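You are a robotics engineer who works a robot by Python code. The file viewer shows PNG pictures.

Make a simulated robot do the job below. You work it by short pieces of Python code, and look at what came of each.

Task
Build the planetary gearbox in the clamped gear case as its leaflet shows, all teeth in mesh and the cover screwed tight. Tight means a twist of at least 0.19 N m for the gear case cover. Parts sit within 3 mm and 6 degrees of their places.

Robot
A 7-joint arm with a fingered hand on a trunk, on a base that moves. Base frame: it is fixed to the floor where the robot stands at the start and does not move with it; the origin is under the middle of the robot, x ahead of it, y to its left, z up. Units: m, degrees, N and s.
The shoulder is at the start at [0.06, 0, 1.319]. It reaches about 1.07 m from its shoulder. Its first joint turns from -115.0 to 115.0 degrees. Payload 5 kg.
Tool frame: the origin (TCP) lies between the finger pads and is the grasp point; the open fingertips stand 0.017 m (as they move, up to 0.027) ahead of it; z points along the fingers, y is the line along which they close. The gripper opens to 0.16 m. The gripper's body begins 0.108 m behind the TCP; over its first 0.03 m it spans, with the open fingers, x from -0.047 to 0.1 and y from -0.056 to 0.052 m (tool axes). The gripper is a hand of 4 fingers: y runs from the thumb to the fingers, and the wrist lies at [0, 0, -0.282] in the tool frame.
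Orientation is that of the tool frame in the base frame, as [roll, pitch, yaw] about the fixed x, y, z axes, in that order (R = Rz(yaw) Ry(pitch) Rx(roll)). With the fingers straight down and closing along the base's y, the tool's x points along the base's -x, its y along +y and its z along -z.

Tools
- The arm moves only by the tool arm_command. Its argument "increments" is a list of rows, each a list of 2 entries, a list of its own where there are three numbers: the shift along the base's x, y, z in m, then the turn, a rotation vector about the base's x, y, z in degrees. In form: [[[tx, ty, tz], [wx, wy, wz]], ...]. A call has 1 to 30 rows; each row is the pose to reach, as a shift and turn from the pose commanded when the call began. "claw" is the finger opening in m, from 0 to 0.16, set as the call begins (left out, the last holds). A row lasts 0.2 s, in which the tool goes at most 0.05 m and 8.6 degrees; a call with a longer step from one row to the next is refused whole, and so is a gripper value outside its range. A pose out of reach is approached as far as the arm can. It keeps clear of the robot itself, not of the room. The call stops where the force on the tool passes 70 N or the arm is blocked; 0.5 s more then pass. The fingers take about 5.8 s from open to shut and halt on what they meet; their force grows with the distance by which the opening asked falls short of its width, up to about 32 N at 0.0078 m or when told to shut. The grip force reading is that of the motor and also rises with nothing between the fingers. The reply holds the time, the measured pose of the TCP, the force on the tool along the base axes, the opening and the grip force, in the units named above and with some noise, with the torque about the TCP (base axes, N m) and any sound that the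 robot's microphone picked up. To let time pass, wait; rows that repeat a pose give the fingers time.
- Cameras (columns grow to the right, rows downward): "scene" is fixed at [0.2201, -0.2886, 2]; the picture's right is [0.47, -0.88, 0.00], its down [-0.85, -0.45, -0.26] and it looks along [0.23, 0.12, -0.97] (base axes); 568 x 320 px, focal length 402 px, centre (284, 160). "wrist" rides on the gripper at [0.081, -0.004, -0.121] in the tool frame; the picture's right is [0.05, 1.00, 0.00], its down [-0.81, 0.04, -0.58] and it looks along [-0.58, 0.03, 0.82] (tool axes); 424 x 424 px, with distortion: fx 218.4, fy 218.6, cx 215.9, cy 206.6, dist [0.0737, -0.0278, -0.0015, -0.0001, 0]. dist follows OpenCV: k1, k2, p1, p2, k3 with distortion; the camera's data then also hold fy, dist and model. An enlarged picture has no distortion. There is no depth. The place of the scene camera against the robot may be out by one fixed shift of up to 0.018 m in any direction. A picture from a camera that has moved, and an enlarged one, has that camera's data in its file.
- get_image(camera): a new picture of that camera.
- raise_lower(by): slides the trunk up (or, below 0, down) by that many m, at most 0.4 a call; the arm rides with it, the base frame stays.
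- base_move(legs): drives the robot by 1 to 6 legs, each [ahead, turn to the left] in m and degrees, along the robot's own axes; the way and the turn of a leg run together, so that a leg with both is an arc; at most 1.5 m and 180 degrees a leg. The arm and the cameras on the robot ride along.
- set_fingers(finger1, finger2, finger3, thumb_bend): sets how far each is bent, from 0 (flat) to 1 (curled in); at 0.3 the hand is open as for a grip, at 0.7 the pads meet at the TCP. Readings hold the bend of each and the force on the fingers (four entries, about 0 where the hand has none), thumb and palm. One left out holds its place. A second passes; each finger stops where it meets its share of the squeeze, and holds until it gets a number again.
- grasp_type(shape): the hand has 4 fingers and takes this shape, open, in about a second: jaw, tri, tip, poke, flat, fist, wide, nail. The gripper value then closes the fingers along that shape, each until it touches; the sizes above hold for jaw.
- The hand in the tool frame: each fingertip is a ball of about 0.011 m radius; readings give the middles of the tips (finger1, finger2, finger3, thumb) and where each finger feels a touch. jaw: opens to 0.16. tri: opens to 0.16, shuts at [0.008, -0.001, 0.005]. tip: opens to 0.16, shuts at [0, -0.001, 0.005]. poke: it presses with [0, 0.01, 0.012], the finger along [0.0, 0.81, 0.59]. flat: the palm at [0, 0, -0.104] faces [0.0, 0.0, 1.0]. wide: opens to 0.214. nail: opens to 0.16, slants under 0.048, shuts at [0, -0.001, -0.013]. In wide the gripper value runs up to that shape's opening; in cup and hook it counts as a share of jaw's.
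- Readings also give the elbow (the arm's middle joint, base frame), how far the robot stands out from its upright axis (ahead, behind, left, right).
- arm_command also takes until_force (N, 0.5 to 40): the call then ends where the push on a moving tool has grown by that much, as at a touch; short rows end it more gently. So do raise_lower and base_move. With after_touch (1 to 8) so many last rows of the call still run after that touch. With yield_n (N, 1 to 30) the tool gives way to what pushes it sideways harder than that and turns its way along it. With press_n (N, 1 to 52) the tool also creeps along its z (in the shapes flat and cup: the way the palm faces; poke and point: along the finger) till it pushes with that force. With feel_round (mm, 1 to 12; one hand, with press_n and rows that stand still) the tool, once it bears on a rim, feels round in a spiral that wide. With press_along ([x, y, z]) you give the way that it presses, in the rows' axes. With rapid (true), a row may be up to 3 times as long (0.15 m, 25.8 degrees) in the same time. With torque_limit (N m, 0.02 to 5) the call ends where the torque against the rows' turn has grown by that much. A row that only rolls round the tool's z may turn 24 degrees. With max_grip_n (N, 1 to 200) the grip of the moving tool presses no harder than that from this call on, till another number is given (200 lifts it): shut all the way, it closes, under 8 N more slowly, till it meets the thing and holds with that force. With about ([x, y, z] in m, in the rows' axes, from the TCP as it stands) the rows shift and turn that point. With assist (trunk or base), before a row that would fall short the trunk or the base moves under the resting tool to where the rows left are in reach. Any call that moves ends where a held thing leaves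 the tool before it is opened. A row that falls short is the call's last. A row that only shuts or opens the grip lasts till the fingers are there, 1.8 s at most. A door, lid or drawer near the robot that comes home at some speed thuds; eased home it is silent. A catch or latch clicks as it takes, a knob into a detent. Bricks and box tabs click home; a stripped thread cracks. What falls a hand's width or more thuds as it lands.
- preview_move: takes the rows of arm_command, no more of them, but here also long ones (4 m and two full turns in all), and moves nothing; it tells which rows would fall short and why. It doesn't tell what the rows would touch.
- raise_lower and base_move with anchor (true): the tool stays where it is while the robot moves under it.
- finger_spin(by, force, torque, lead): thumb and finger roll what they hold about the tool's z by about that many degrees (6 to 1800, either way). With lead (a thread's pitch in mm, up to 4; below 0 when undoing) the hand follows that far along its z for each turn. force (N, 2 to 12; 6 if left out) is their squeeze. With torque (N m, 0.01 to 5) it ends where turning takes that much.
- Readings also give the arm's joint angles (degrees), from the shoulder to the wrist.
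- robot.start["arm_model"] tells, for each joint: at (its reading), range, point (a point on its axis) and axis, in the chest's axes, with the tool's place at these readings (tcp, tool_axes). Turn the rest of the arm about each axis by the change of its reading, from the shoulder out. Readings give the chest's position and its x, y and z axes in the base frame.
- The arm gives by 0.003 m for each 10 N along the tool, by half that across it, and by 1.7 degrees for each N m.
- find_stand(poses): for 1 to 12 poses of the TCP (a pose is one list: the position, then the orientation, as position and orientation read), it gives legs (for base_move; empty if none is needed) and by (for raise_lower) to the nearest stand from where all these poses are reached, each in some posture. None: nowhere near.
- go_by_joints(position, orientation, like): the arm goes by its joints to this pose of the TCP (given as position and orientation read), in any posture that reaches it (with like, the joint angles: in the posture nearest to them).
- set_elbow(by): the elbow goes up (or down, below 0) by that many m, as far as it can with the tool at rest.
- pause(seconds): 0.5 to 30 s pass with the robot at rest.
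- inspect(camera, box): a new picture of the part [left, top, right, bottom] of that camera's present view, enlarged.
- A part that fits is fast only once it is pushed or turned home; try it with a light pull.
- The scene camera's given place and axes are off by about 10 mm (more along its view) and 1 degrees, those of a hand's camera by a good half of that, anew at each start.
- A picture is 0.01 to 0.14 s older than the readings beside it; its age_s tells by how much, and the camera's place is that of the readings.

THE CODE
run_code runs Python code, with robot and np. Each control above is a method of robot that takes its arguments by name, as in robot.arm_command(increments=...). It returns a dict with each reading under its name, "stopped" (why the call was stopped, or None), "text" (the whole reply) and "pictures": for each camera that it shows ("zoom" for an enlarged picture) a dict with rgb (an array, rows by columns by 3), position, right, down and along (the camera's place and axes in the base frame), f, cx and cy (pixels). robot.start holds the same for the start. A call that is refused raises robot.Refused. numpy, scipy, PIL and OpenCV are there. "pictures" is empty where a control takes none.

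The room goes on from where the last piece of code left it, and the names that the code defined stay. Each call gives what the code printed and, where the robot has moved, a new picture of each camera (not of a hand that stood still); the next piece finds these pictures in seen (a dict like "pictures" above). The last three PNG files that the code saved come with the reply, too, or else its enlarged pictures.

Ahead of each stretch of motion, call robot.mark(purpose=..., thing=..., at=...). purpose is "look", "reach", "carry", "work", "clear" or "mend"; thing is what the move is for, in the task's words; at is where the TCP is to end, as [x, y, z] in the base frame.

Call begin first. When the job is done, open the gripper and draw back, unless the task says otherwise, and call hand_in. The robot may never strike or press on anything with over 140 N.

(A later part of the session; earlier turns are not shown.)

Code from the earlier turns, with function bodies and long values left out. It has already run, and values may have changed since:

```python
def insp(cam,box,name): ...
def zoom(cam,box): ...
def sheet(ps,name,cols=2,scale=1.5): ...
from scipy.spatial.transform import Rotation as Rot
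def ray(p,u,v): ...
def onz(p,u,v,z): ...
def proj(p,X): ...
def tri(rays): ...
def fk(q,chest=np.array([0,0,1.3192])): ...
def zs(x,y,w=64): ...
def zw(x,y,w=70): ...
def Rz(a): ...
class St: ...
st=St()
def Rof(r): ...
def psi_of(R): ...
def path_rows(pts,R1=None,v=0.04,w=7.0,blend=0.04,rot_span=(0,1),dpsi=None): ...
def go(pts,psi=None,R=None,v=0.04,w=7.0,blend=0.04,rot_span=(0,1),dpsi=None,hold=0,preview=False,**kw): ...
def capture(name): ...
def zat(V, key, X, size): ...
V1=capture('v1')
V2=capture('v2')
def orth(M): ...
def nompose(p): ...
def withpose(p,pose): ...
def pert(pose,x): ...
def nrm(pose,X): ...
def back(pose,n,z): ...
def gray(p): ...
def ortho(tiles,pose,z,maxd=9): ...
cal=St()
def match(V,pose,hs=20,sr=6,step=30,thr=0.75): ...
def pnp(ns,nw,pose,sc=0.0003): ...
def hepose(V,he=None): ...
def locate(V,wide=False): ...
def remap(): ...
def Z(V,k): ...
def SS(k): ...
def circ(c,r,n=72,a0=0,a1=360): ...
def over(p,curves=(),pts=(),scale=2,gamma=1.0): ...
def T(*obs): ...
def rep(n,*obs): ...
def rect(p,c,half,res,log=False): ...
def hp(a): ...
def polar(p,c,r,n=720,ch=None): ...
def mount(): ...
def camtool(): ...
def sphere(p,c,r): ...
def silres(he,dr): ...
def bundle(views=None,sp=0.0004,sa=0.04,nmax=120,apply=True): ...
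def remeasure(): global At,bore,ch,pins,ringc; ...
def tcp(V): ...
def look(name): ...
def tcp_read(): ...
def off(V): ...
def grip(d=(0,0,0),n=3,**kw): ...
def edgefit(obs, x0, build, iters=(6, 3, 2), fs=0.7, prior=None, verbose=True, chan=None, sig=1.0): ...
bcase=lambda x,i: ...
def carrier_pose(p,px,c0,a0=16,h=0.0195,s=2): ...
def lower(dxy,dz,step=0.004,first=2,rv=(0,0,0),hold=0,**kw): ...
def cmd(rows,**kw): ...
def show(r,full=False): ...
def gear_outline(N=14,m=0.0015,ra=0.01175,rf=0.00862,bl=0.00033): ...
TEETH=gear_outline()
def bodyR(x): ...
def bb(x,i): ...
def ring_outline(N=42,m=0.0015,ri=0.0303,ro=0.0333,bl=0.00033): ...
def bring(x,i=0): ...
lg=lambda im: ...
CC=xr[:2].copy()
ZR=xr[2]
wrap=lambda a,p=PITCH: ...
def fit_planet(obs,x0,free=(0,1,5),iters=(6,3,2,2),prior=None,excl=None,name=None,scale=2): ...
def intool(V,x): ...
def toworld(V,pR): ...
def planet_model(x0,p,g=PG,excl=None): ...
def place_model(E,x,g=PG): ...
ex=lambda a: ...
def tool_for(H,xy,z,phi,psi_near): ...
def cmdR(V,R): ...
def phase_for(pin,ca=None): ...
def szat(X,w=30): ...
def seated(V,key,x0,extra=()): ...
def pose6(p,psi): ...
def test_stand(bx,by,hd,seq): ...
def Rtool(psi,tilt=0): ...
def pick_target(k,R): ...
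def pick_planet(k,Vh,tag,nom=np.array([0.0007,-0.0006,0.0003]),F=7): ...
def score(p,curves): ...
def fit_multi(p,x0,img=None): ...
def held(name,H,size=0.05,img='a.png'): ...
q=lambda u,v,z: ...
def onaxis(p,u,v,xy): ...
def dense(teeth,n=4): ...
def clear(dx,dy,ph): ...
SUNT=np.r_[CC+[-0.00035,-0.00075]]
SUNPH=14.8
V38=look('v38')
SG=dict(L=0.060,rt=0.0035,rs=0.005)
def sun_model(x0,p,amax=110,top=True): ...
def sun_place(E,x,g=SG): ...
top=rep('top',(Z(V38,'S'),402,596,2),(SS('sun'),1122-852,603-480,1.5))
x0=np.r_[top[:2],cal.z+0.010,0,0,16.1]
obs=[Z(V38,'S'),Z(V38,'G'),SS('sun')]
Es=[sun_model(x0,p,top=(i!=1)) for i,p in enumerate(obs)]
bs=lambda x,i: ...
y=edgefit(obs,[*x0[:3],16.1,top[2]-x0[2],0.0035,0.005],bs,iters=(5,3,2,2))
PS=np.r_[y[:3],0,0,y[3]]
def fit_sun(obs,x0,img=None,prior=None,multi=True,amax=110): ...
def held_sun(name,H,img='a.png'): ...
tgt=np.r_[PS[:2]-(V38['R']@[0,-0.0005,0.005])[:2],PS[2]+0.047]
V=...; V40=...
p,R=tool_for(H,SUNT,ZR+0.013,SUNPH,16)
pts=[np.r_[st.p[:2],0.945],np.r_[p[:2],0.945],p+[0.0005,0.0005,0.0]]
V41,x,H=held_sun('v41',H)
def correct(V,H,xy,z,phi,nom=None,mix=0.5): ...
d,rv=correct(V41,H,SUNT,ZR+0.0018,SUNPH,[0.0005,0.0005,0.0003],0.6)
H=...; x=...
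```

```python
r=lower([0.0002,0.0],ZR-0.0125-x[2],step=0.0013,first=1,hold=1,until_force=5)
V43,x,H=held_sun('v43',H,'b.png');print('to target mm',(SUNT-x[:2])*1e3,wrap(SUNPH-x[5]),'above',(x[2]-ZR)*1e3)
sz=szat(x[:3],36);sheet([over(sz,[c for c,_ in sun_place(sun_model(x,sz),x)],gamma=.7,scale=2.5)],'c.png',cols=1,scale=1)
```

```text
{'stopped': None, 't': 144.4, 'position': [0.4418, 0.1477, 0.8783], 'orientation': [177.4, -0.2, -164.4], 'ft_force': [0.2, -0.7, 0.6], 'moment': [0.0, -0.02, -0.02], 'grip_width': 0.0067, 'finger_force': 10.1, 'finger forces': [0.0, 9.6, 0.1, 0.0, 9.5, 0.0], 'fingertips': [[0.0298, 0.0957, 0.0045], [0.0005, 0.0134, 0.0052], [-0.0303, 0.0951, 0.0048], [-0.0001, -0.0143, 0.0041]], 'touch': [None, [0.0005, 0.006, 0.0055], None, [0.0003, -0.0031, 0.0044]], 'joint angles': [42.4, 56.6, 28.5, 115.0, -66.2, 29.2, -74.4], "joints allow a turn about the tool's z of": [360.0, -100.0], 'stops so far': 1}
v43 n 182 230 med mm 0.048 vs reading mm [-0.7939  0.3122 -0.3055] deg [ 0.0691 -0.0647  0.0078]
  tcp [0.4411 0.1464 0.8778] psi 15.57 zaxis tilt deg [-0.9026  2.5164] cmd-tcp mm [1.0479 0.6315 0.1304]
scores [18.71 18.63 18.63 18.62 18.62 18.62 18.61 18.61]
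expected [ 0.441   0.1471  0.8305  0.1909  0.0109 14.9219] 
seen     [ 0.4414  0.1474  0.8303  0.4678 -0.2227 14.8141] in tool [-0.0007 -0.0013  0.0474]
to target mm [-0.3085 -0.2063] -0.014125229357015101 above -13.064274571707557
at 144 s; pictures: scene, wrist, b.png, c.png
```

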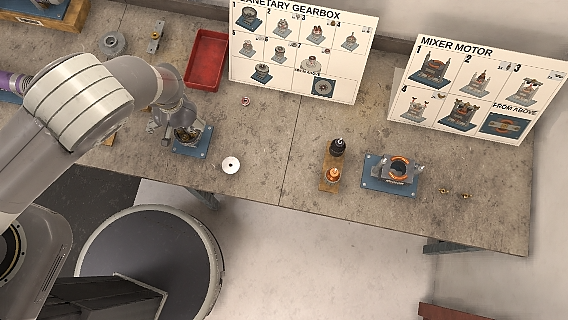

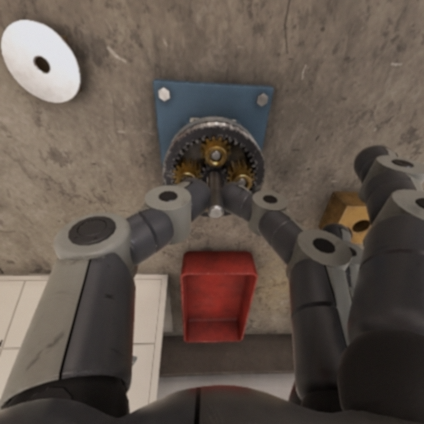

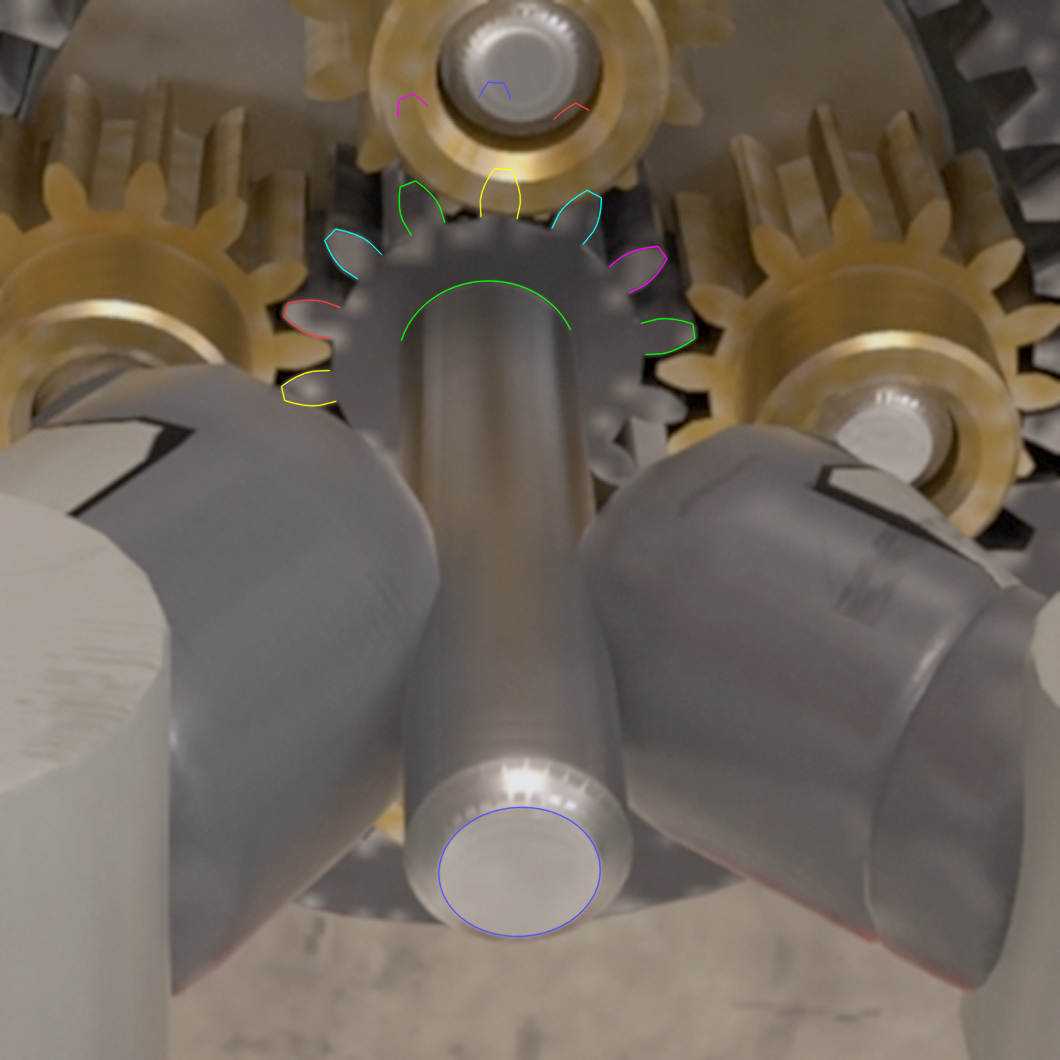

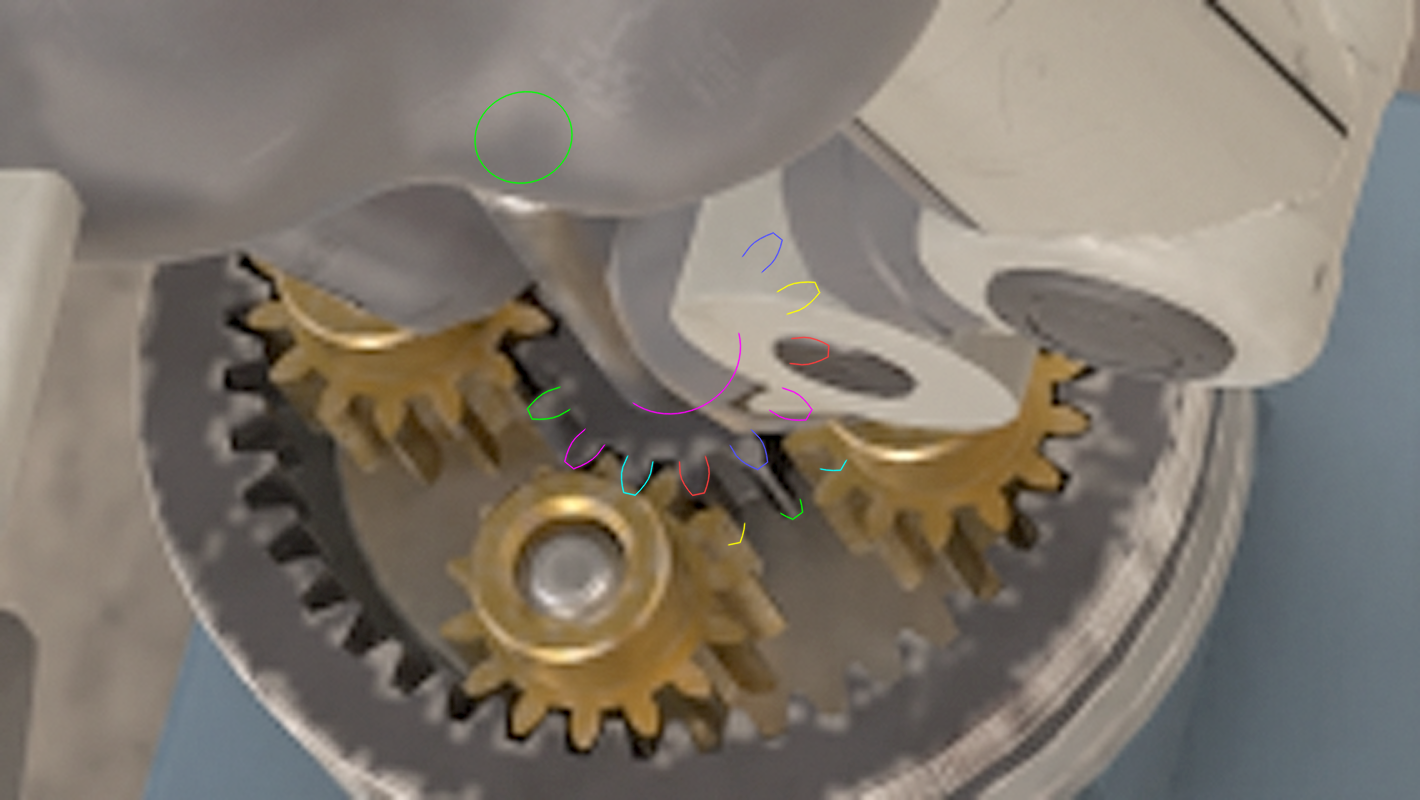

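```python
robot.mark(purpose='clear',thing='sun gear',at=[float(st.p[0]),float(st.p[1]),float(st.p[2]+0.05)])
r=cmd([[[0,0,z],[0,0,0]] for z in (0,0,0,0.004,0.015,0.03,0.044,0.05)],claw=0.04);show(r)
V44=look('v44');zat(V44,'case',np.r_[CC,ZR+0.01],0.09);zat(V44,'S',np.r_[CC,ZR+0.022],0.055);zat(V44,'washer',[0.42,-0.005,0.775],0.1)
XSUN=fit_sun([Z(V44,'S')],x,'b.png');print(XSUN,(XSUN[2]-ZR)*1e3,'top off axis',((XSUN[:3]+bodyR(XSUN)@[0,0,SG['L']])[:2]-CC)*1e3)
sheet([over(Z(V44,'case'),gamma=.7,scale=2.5)],'a.png',cols=1,scale=1)
obs=[Z(V1,'washer'),Z(V2,'washer'),SS('washer'),Z(V44,'washer')]
wc_=rep('washer',(obs[0],237,957-636,1.5),(obs[1],1347-1102,275,1.3))
bw=lambda x,i:[(circ(x[:3],x[3],120),0),(circ(x[:3],x[4],40),0)]
y=edgefit(obs,[*wc_,0.029,0.0064],bw,iters=(10,6,3,2));print(y*1e3,'h',(y[2]-cal.z)*1e3);WG=y
sheet([over(p,[c for c,_ in bw(y,0)],gamma=.7,scale=1.8) for p in obs],'c.png',scale=1)
```

```text
{'stopped': None, 't': 147.4, 'position': [0.4415, 0.1455, 0.9284], 'orientation': [177.4, -0.2, -164.4], 'ft_force': [0.3, -0.1, -0.4], 'moment': [-0.02, -0.01, 0.0], 'grip_width': 0.0396, 'finger_force': 0.1, 'finger forces': [0.0, 0.0, 0.1, 0.0, 0.1, 0.0], 'fingertips': [[0.03, 0.1214, -0.0122], [0.0004, 0.03, 0.0058], [-0.0304, 0.1244, -0.0139], [0.0003, -0.0326, 0.0037]], 'joint angles': [46.2, 50.7, 33.4, 117.6, -62.1, 33.9, -80.0], "joints allow a turn about the tool's z of": [360.0, -100.0], 'stops so far': 1}
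v44 n 310 396 med mm 0.050 vs reading mm [-1.0537  0.2916 -0.7351] deg [0.1245 0.0534 0.0336]
  tcp [0.4412 0.1461 0.9279] psi 15.58 zaxis tilt deg [-0.8805  2.503 ] cmd-tcp mm [ 0.8595  0.9726 -0.0616]
scores [20.57 20.57 20.56 20.56 20.55 20.55 20.55 20.55]
[ 0.4414  0.1474  0.8298 -0.1192  0.2542 14.8545] -13.59312724781747 top off axis [ 0.2954 -0.4008]
washer [ 0.4221 -0.0033  0.7742] h 16.39 [0.03 0.03]
fit [ 0.4223 -0.0032  0.7744  0.0275  0.006 ] med px 0.25
[422.323   -3.1639 774.352   27.4752   6.0472] h 16.54847614304844
at 147 s; pictures: scene, wrist, b.png, a.png
```

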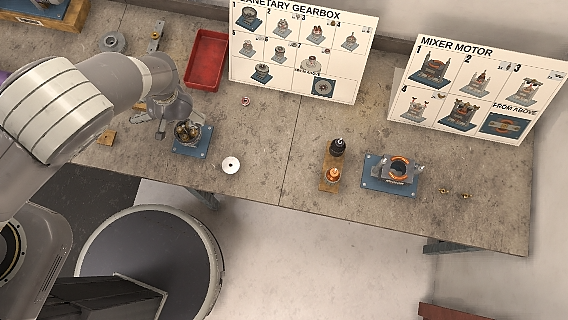

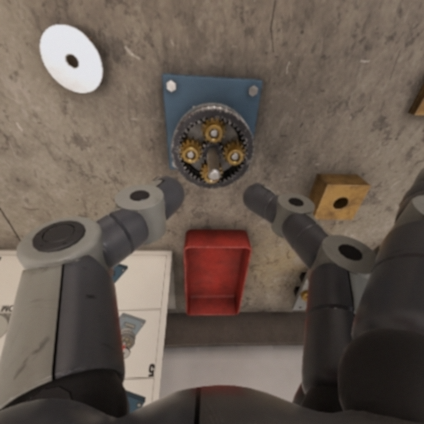

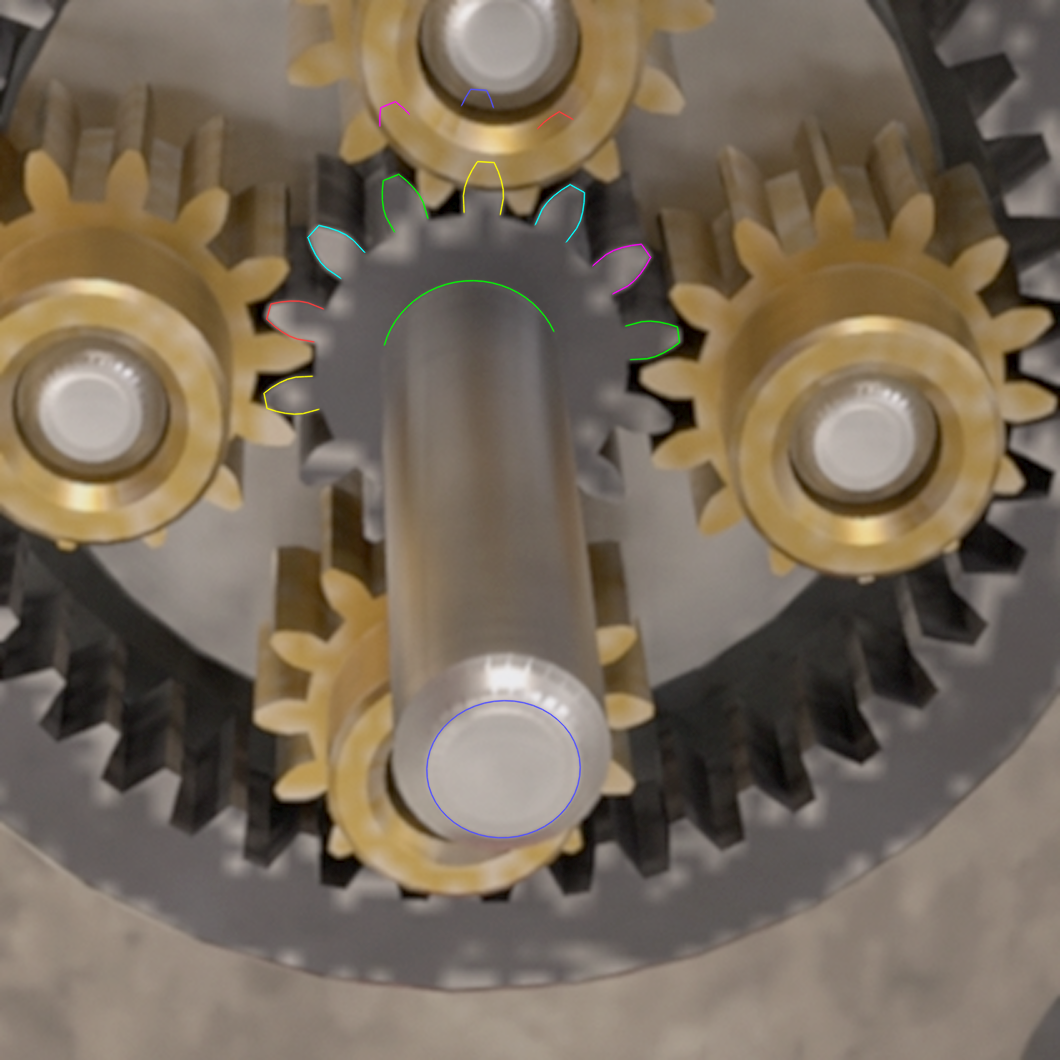

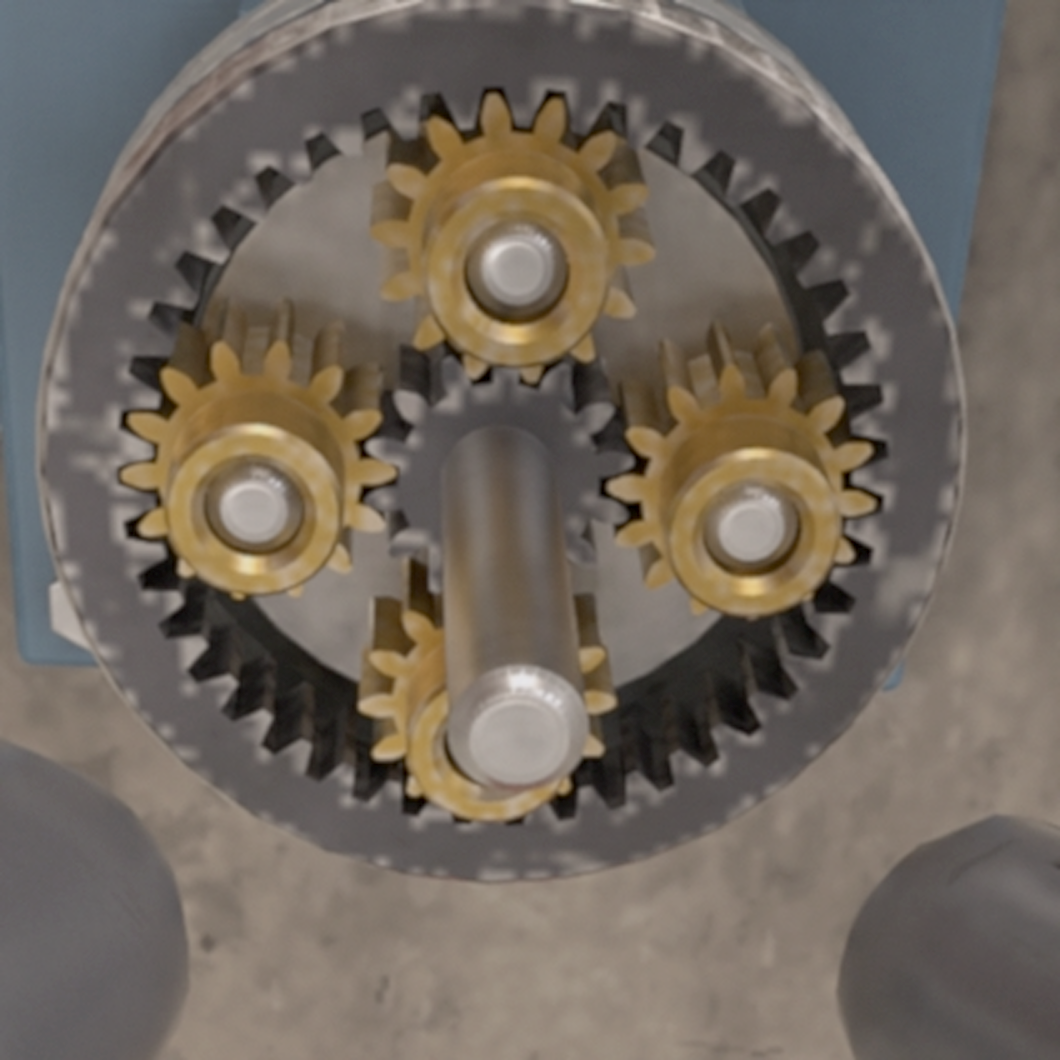

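View /workdir/runs/start0/c.png

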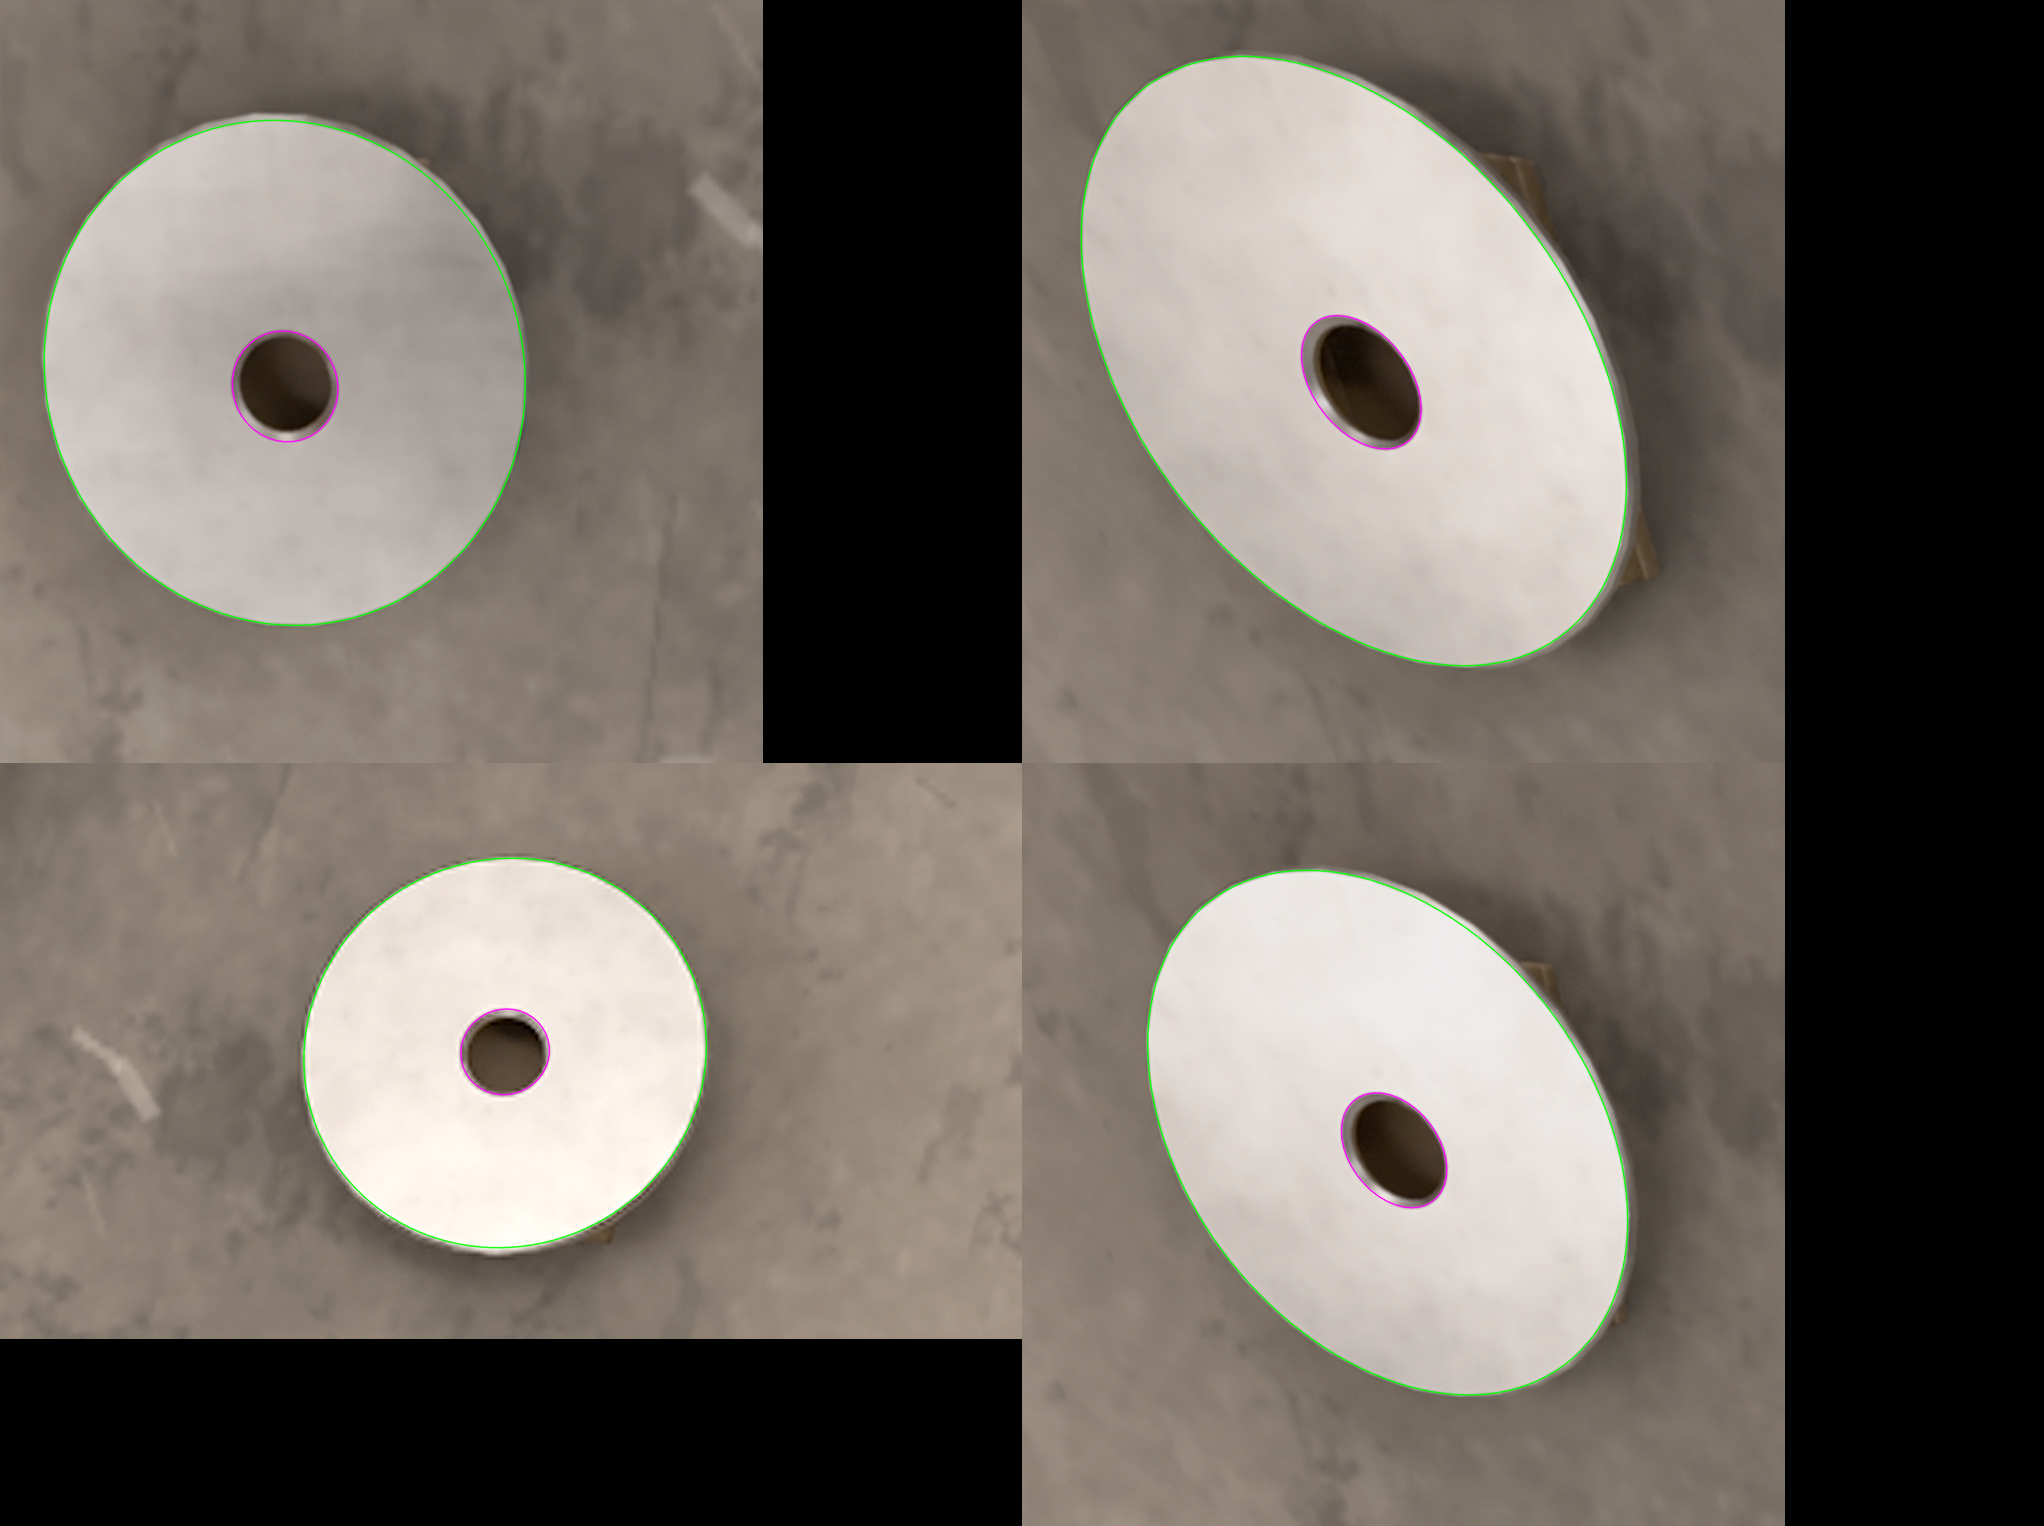

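```python
R=Rtool(-60,0.3);tgt=np.r_[WG[:2]-(R@[0,0.0,0.005])[:2],cal.z+0.0222]
robot.mark(purpose='reach',thing='washer',at=[float(a) for a in tgt])
pts=[np.r_[tgt[:2],0.925],tgt+[0.001,0.0003,0.018]]
r=go(pts,R=R,v=0.022,w=7.5,blend=0.05,rot_span=(0,0.7),hold=2,claw=0.066)
V45=look('v45');zat(V45,'W',WG[:3],0.085)
def bwash(x,i,arcs=((0,360),)):
    R=Rot.from_rotvec([x[3],x[4],0],degrees=True).as_matrix()
    return [(circ([0,0,0],WG[3],int((b-a)/3),a,b)@R.T+x[:3],0) for a,b in arcs]+[(circ([0,0,0],WG[4],50)@R.T+x[:3],0)]
xw=edgefit([Z(V45,'W')],np.r_[WG[:3],0,0],bwash)
sheet([over(Z(V45,'W'),[c for c,_ in bwash(xw,0)])],'a.png',cols=1,scale=1);print((tgt-V45['tcp'])*1e3)
```

```text
{'stopped': None, 't': 151.4, 'position': [0.4232, -0.0048, 0.7972], 'orientation': [-179.9, -0.2, 120.0], 'ft_force': [-0.9, -0.6, -0.1], 'mean force': [0.18, 0.1, -0.04], 'moment': [-0.02, 0.0, 0.0], 'grip_width': 0.0649, 'finger_force': 0.1, 'finger forces': [0.0, 0.1, 0.0, 0.0, 0.0, 0.1], 'fingertips': [[0.03, 0.1214, -0.0122], [-0.0007, 0.0422, 0.0059], [-0.0304, 0.1244, -0.0139], [0.0003, -0.0453, 0.0045]], 'joint angles': [44.4, 64.6, 11.7, 104.9, -47.7, 17.7, -24.1], "joints allow a turn about the tool's z of": [300.0, -160.0], 'stops so far': 1}
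v45 n 223 237 med mm 0.045 vs reading mm [0.4174 1.1966 1.404 ] deg [ 0.0427 -0.1445  0.0431]
  tcp [ 0.4229 -0.0036  0.7973] psi -60.05 zaxis tilt deg [-0.228   0.2389] cmd-tcp mm [0.353  0.7153 0.6599]
fit [ 0.4219 -0.0024  0.7748 -1.1033 -0.5045] med px 0.32
[ -0.647    0.4153 -17.3401]
at 151 s; pictures: scene, wrist, a.png
```

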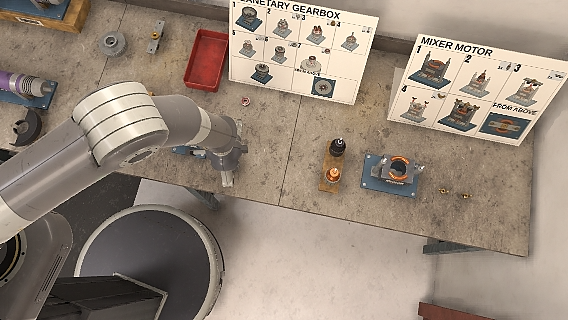

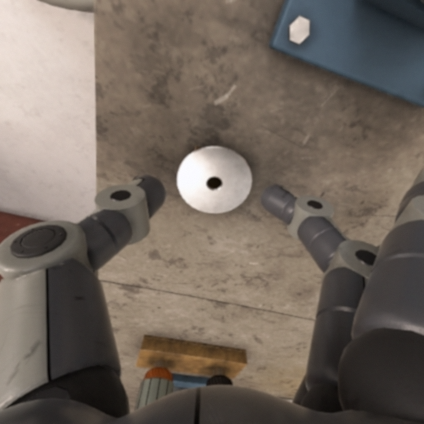

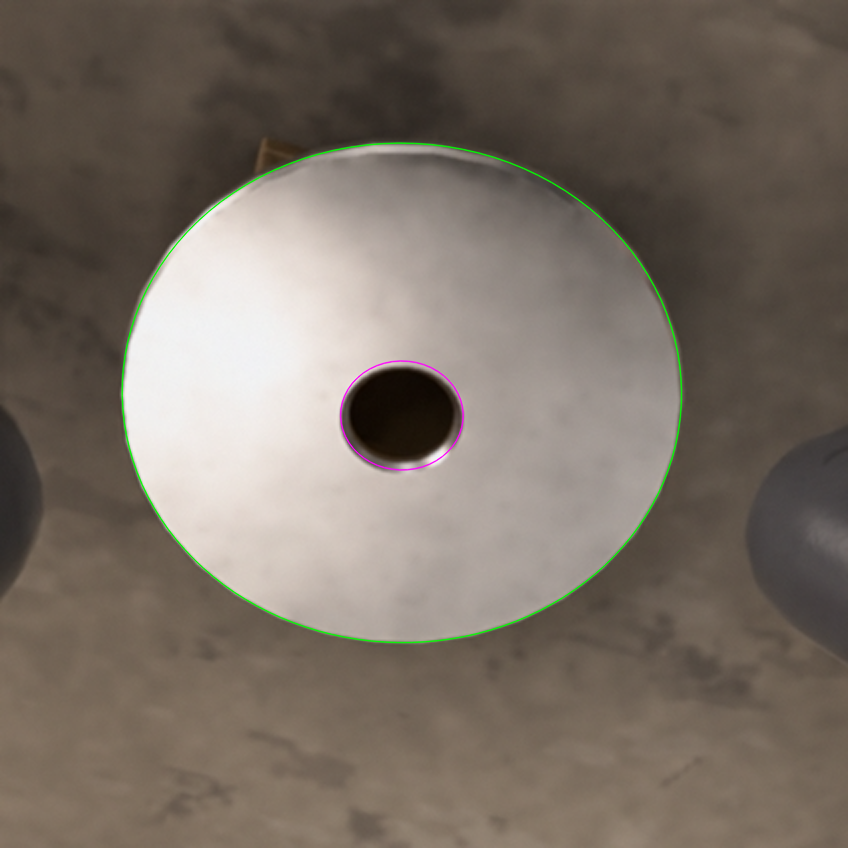

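```python
def fit_wash(p,x0,img=None,th=0.002,free=range(5)):
    o=p['position']-x0[:3];az=np.degrees(np.arctan2(o[1],o[0]));x0=np.array(x0,float);free=list(free)
    def full(y): x=x0.copy();x[free]=y;return x
    def b(y,i):
        x=full(y);R=Rot.from_rotvec([x[3],x[4],0],degrees=True).as_matrix()
        return [(c@R.T+x[:3],0) for c in (circ([0,0,0],WG[3],50,az+115,az+245),circ([0,0,-th],WG[3],50,az-60,az+60),circ([0,0,0],WG[4],20,az+110,az+250),circ([0,0,-0.0007],0.00535,30,az+20,az+340))]
    y=edgefit([p],x0[free],b,iters=(12,8,5,3,2),verbose=False)
    if img: sheet([over(p,[c for c,_ in b(y,0)])],img,cols=1,scale=1)
    return np.r_[full(y),0]
print(fit_wash(Z(V45,'W'),np.r_[WG[:3],0,0]),WG)
tgt=np.r_[WG[:2]-(V45['R']@[0,-0.0006,0.005])[:2],cal.z+0.0220]
d=tgt+0.5*np.array([0.0006,0.0006,0.0003])+0.5*(st.p-V45['tcp'])-st.p
r=lower(d[:2],d[2],step=0.003,first=1,hold=1,until_force=3)
V=look('v46a');d=tgt-V['tcp'];print('error',d*1e3)
def held_wash(name,H,img='a.png'):
    V=look(name);x0=toworld(V,H) if H is not None else np.r_[WG[:3],0,0,0]
    zat(V,'W',x0[:3],0.09)
    x=fit_wash(Z(V,'W'),x0[:5],img);H2=intool(V,x);print('expected',x0,'\nseen    ',x,'in tool',H2[0]);return V,x,H2
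if np.abs(d).max()<0.0015:
    r=grip(np.r_[0.8*d[:2],0],n=4,claw=0.0,max_grip_n=7)
    V46,x,H=held_wash('v46',None,'b.png')
    if st.last['finger_force']>3.5 and abs(H[0][0])<0.002:
        robot.mark(purpose='carry',thing='washer',at=[float(CC[0]),float(CC[1]),float(ZR+0.022)])
        r=cmd([[[0,0,z],[0,0,0]] for z in (0.001,0.003,0.006,0.008)]);show(r)
        V47,x,H=held_wash('v47',H)
```

```text
[ 0.4221 -0.0026  0.7752  0.3636  0.3755  0.    ] [ 0.4223 -0.0032  0.7744  0.0275  0.006 ]
{'stopped': None, 't': 153.1, 'position': [0.4232, -0.0028, 0.7798], 'orientation': [-179.9, -0.2, 120.0], 'ft_force': [-0.3, -0.4, 0.0], 'moment': [-0.02, 0.03, 0.0], 'grip_width': 0.0649, 'finger_force': 0.1, 'finger forces': [0.0, 0.0, 0.0, 0.0, 0.0, 0.1], 'fingertips': [[0.03, 0.1214, -0.0122], [-0.0007, 0.0422, 0.0059], [-0.0304, 0.1244, -0.0139], [0.0003, -0.0453, 0.0045]], 'joint angles': [43.5, 67.0, 10.7, 103.3, -47.6, 16.5, -23.3], "joints allow a turn about the tool's z of": [300.0, -160.0], 'stops so far': 1}
v46a n 181 189 med mm 0.042 vs reading mm [1.1367 1.2372 1.4716] deg [ 0.0182 -0.0765 -0.0133]
  tcp [ 0.4235 -0.0024  0.7797] psi -60.07 zaxis tilt deg [-0.238   0.2514] cmd-tcp mm [-0.1807  0.2143  0.594 ]
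error [-0.6572 -0.4433  0.1141]
{'stopped': None, 't': 155.2, 'position': [0.423, -0.0028, 0.7796], 'orientation': [-179.9, -0.2, 120.0], 'ft_force': [0.3, 0.7, -0.1], 'mean force': [-0.04, 0.12, 0.18], 'moment': [0.0, 0.01, 0.01], 'grip_width': 0.0513, 'finger_force': 7.3, 'finger forces': [0.0, 6.4, 0.0, 0.0, 6.6, 0.0], 'fingertips': [[0.0296, 0.0989, 0.0035], [-0.0003, 0.0366, 0.006], [-0.03, 0.0964, 0.0047], [0.0004, -0.0381, 0.0037]], 'touch': [None, [0.0024, 0.0284, 0.0049], None, [0.0002, -0.0288, 0.0041]], 'joint angles': [43.5, 67.0, 10.7, 103.3, -47.6, 16.5, -23.3], "joints allow a turn about the tool's z of": [300.0, -160.0], 'stops so far': 1}
v46 n 160 169 med mm 0.039 vs reading mm [1.1346 1.2088 1.4127] deg [ 0.0128 -0.0847 -0.0155]
  tcp [ 0.4233 -0.0025  0.7795] psi -60.06 zaxis tilt deg [-0.2332  0.2427] cmd-tcp mm [-0.527  -0.1021  0.739 ]
expected [ 0.4223 -0.0032  0.7744  0.      0.      0.    ] 
seen     [ 0.4225 -0.0019  0.7755  0.9561 -0.5487  0.    ] in tool [ 0.0009 -0.0004  0.0041]
{'stopped': None, 't': 156.3, 'position': [0.4223, -0.003, 0.7884], 'orientation': [-179.9, -0.2, 120.0], 'ft_force': [0.8, 0.1, 0.3], 'moment': [0.01, 0.03, -0.04], 'grip_width': 0.0513, 'finger_force': 6.9, 'finger forces': [0.1, 6.3, 0.0, 0.0, 6.6, 0.1], 'fingertips': [[0.0302, 0.0979, 0.0028], [-0.0003, 0.0366, 0.006], [-0.0301, 0.0957, 0.0055], [0.0004, -0.0381, 0.0037]], 'touch': [None, [0.0021, 0.0282, 0.0053], None, [0.0001, -0.0275, 0.004]], 'joint angles': [43.9, 65.8, 11.0, 104.2, -47.5, 16.8, -23.6], "joints allow a turn about the tool's z of": [300.0, -160.0], 'stops so far': 1}
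v47 n 169 182 med mm 0.039 vs reading mm [1.0981 1.3113 1.1957] deg [-0.062  -0.0516  0.0249]
  tcp [ 0.4224 -0.0035  0.7878] psi -60.04 zaxis tilt deg [-0.1801  0.1898] cmd-tcp mm [0.3683 0.8878 0.4523]
expected [ 0.4216 -0.0029  0.7838  0.9035 -0.6015  0.0233] 
seen     [ 0.4216 -0.0028  0.7839  1.1261 -0.6237  0.    ] in tool [ 0.001  -0.0004  0.0039]
at 156 s; pictures: scene, wrist, b.png, a.png
```

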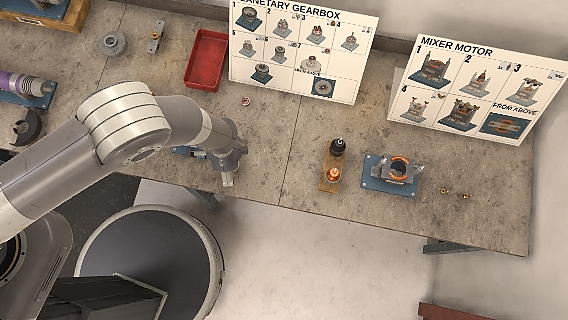

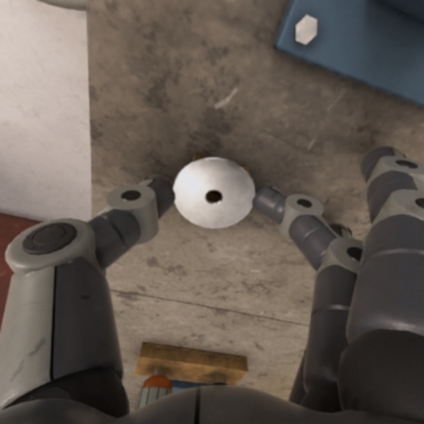

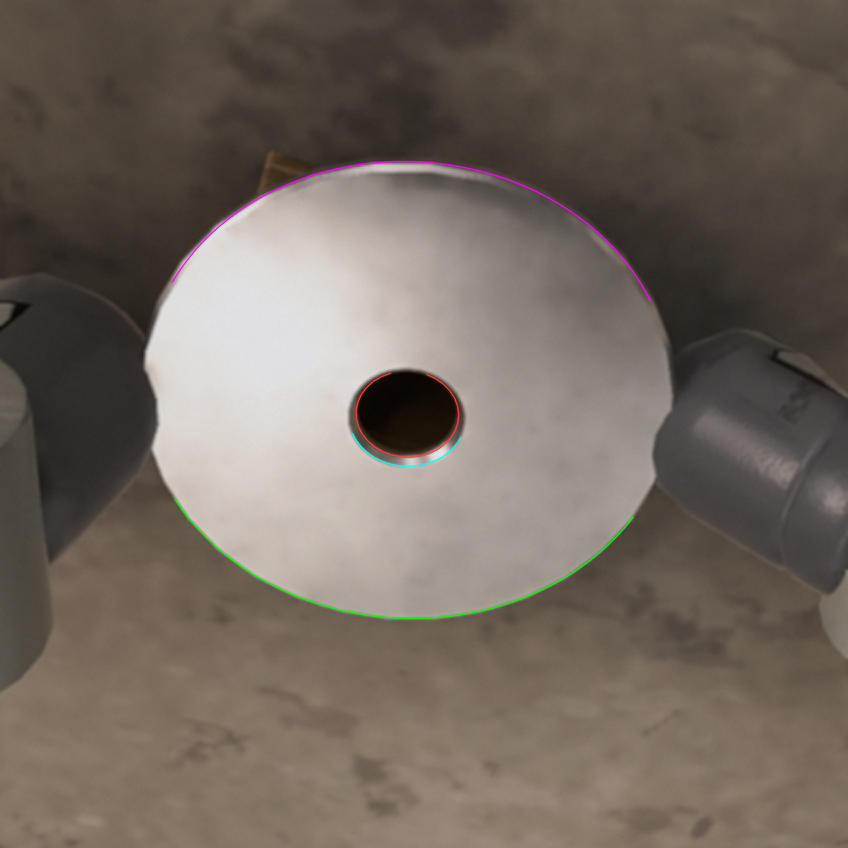

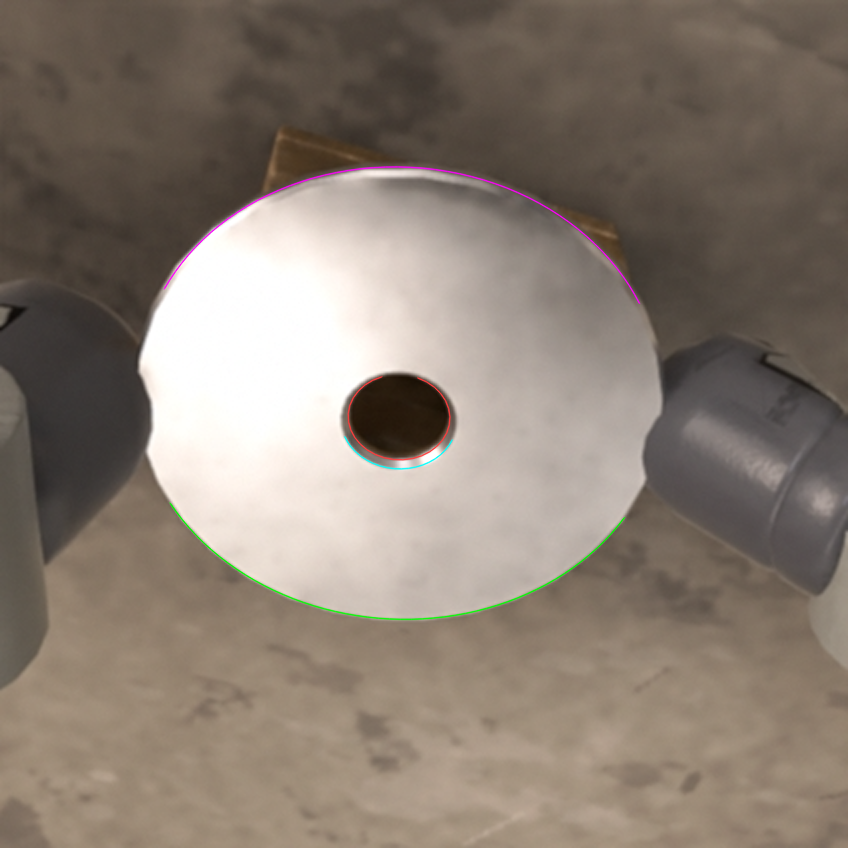

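```python
STOP=np.array([0.4413,0.1475,0.8908])
HW=np.array([0.0003,-0.0004,0.005])
p=STOP+[0,0,0.007]-V47['R']@HW
r=go([np.r_[st.p[:2],0.94],np.r_[p[:2],0.94],p+[0.0005,0.0005,0.0003]],v=0.025,blend=0.035,hold=2)
V48,x,H=held_wash('v48',H)
c=V48['tcp']+V48['R']@(H[0]+[-0.0006,0,0.001]);print('to shaft',(STOP-c)*1e3)
sz=szat(STOP,36);sheet([over(sz,[circ(STOP,0.0035),circ(c,0.006)],gamma=.8,scale=2)],'c.png',cols=1,scale=1)
```

```text
{'stopped': None, 't': 159.9, 'position': [0.4412, 0.1484, 0.9031], 'orientation': [-179.9, -0.2, 120.0], 'ft_force': [-0.5, 0.9, -0.1], 'mean force': [0.6, 0.44, -0.88], 'moment': [-0.02, 0.0, 0.01], 'grip_width': 0.0512, 'finger_force': 7.3, 'finger forces': [0.1, 6.2, 0.1, 0.0, 6.6, 0.1], 'fingertips': [[0.0302, 0.0979, 0.0028], [-0.0003, 0.0366, 0.006], [-0.0301, 0.0957, 0.0055], [0.0004, -0.0381, 0.0037]], 'touch': [None, [0.0019, 0.028, 0.0052], None, [0.0001, -0.0287, 0.004]], 'joint angles': [29.9, 49.0, 16.1, 117.3, -44.4, 22.3, -10.0], "joints allow a turn about the tool's z of": [290.0, -180.0], 'stops so far': 1}
v48 n 369 389 med mm 0.055 vs reading mm [ 0.5914  1.4436 -0.3279] deg [0.0113 0.0067 0.0562]
  tcp [0.4417 0.1482 0.9022] psi -60.05 zaxis tilt deg [-0.2498  0.2352] cmd-tcp mm [ 0.6316 -0.3245  0.8975]
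expected [ 0.4408  0.1489  0.8983  1.1713 -0.5542 -0.0112] 
seen     [ 0.441   0.1486  0.8978  0.7561 -0.631   0.    ] in tool [ 0.0006 -0.0004  0.0045]
to shaft [-0.009  -0.5947 -5.9486]
at 160 s; pictures: scene, wrist, a.png, c.png
```

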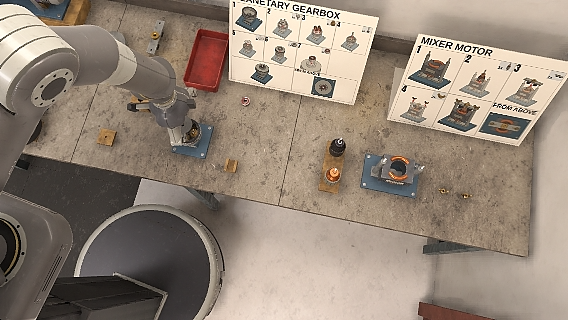

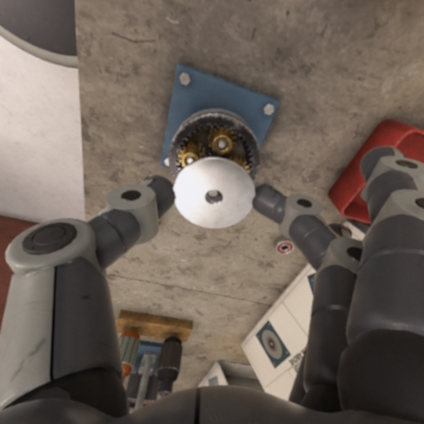

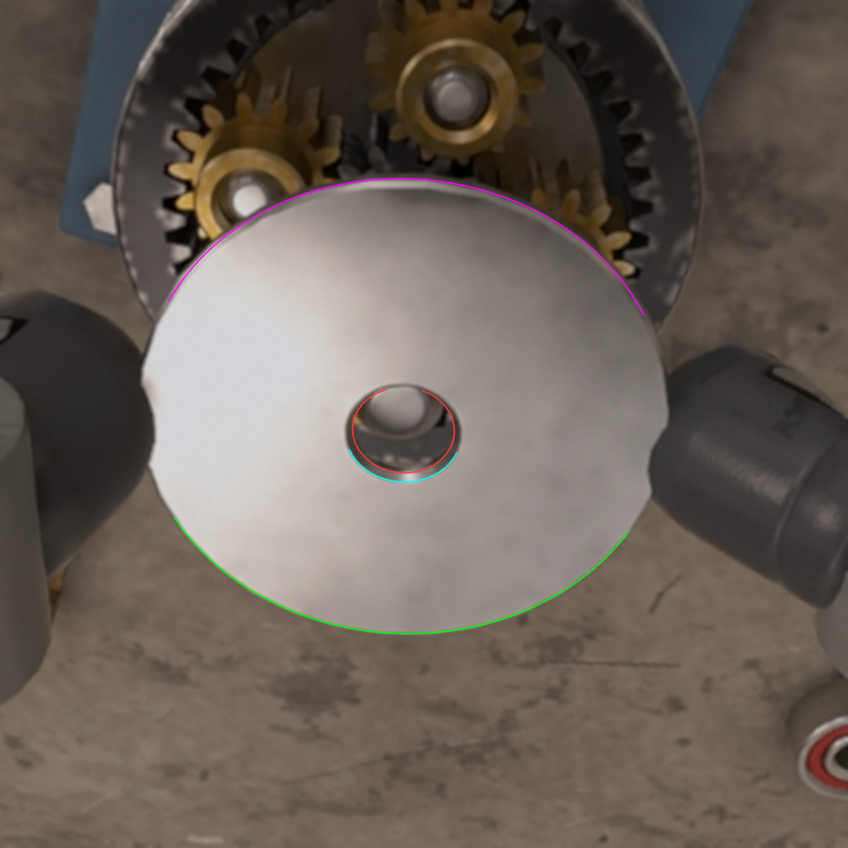

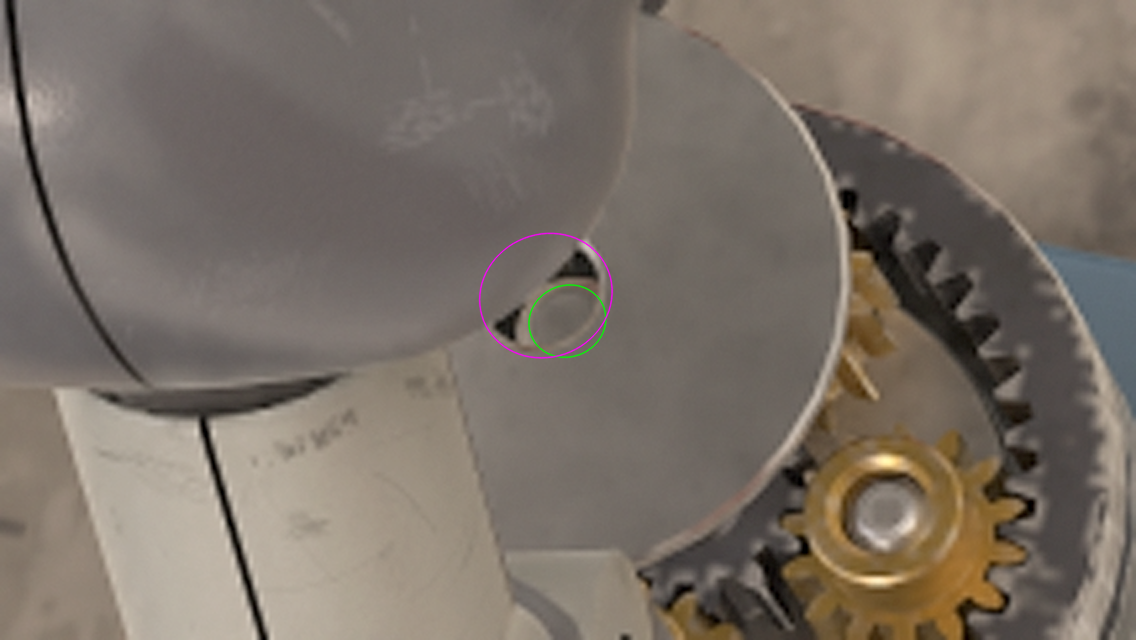

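```python
r=lower([-0.0002,-0.0006],ZR+0.020-V48['tcp'][2],step=0.003,first=1,until_force=3)
V49,x,H=held_wash('v49',H);print('top above ring',(x[2]-ZR)*1e3)
```

```text
{'stopped': None, 't': 162.8, 'position': [0.4431, 0.1465, 0.8643], 'orientation': [-179.9, -0.4, 120.1], 'ft_force': [0.5, 0.1, 0.3], 'moment': [0.03, -0.02, -0.01], 'grip_width': 0.0512, 'finger_force': 7.1, 'finger forces': [0.1, 8.0, 0.1, 0.1, 6.8, 0.0], 'fingertips': [[0.0302, 0.0979, 0.0028], [-0.0003, 0.0366, 0.006], [-0.0301, 0.0957, 0.0055], [0.0004, -0.0381, 0.0037]], 'touch': [None, [0.0008, 0.0294, 0.0066], None, [-0.0006, -0.0286, 0.004]], 'joint angles': [27.3, 54.0, 12.8, 114.9, -45.0, 18.2, -7.4], "joints allow a turn about the tool's z of": [290.0, -180.0], 'stops so far': 1}
v49 n 359 377 med mm 0.051 vs reading mm [-0.5904 -0.5321  1.3953] deg [-0.0013 -0.1044  0.0453]
  tcp [0.442  0.1467 0.8638] psi -60.05 zaxis tilt deg [-0.2556  0.2683] cmd-tcp mm [0.1334 0.5825 0.4991]
expected [ 0.4413  0.1471  0.8593  0.7891 -0.6253 -0.003 ] 
seen     [ 0.4409  0.1476  0.8605  1.7807 -0.5043  0.    ] in tool [ 0.0013 -0.0005  0.0033]
top above ring 17.091687437271965
at 163 s; pictures: scene, wrist, a.png
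```

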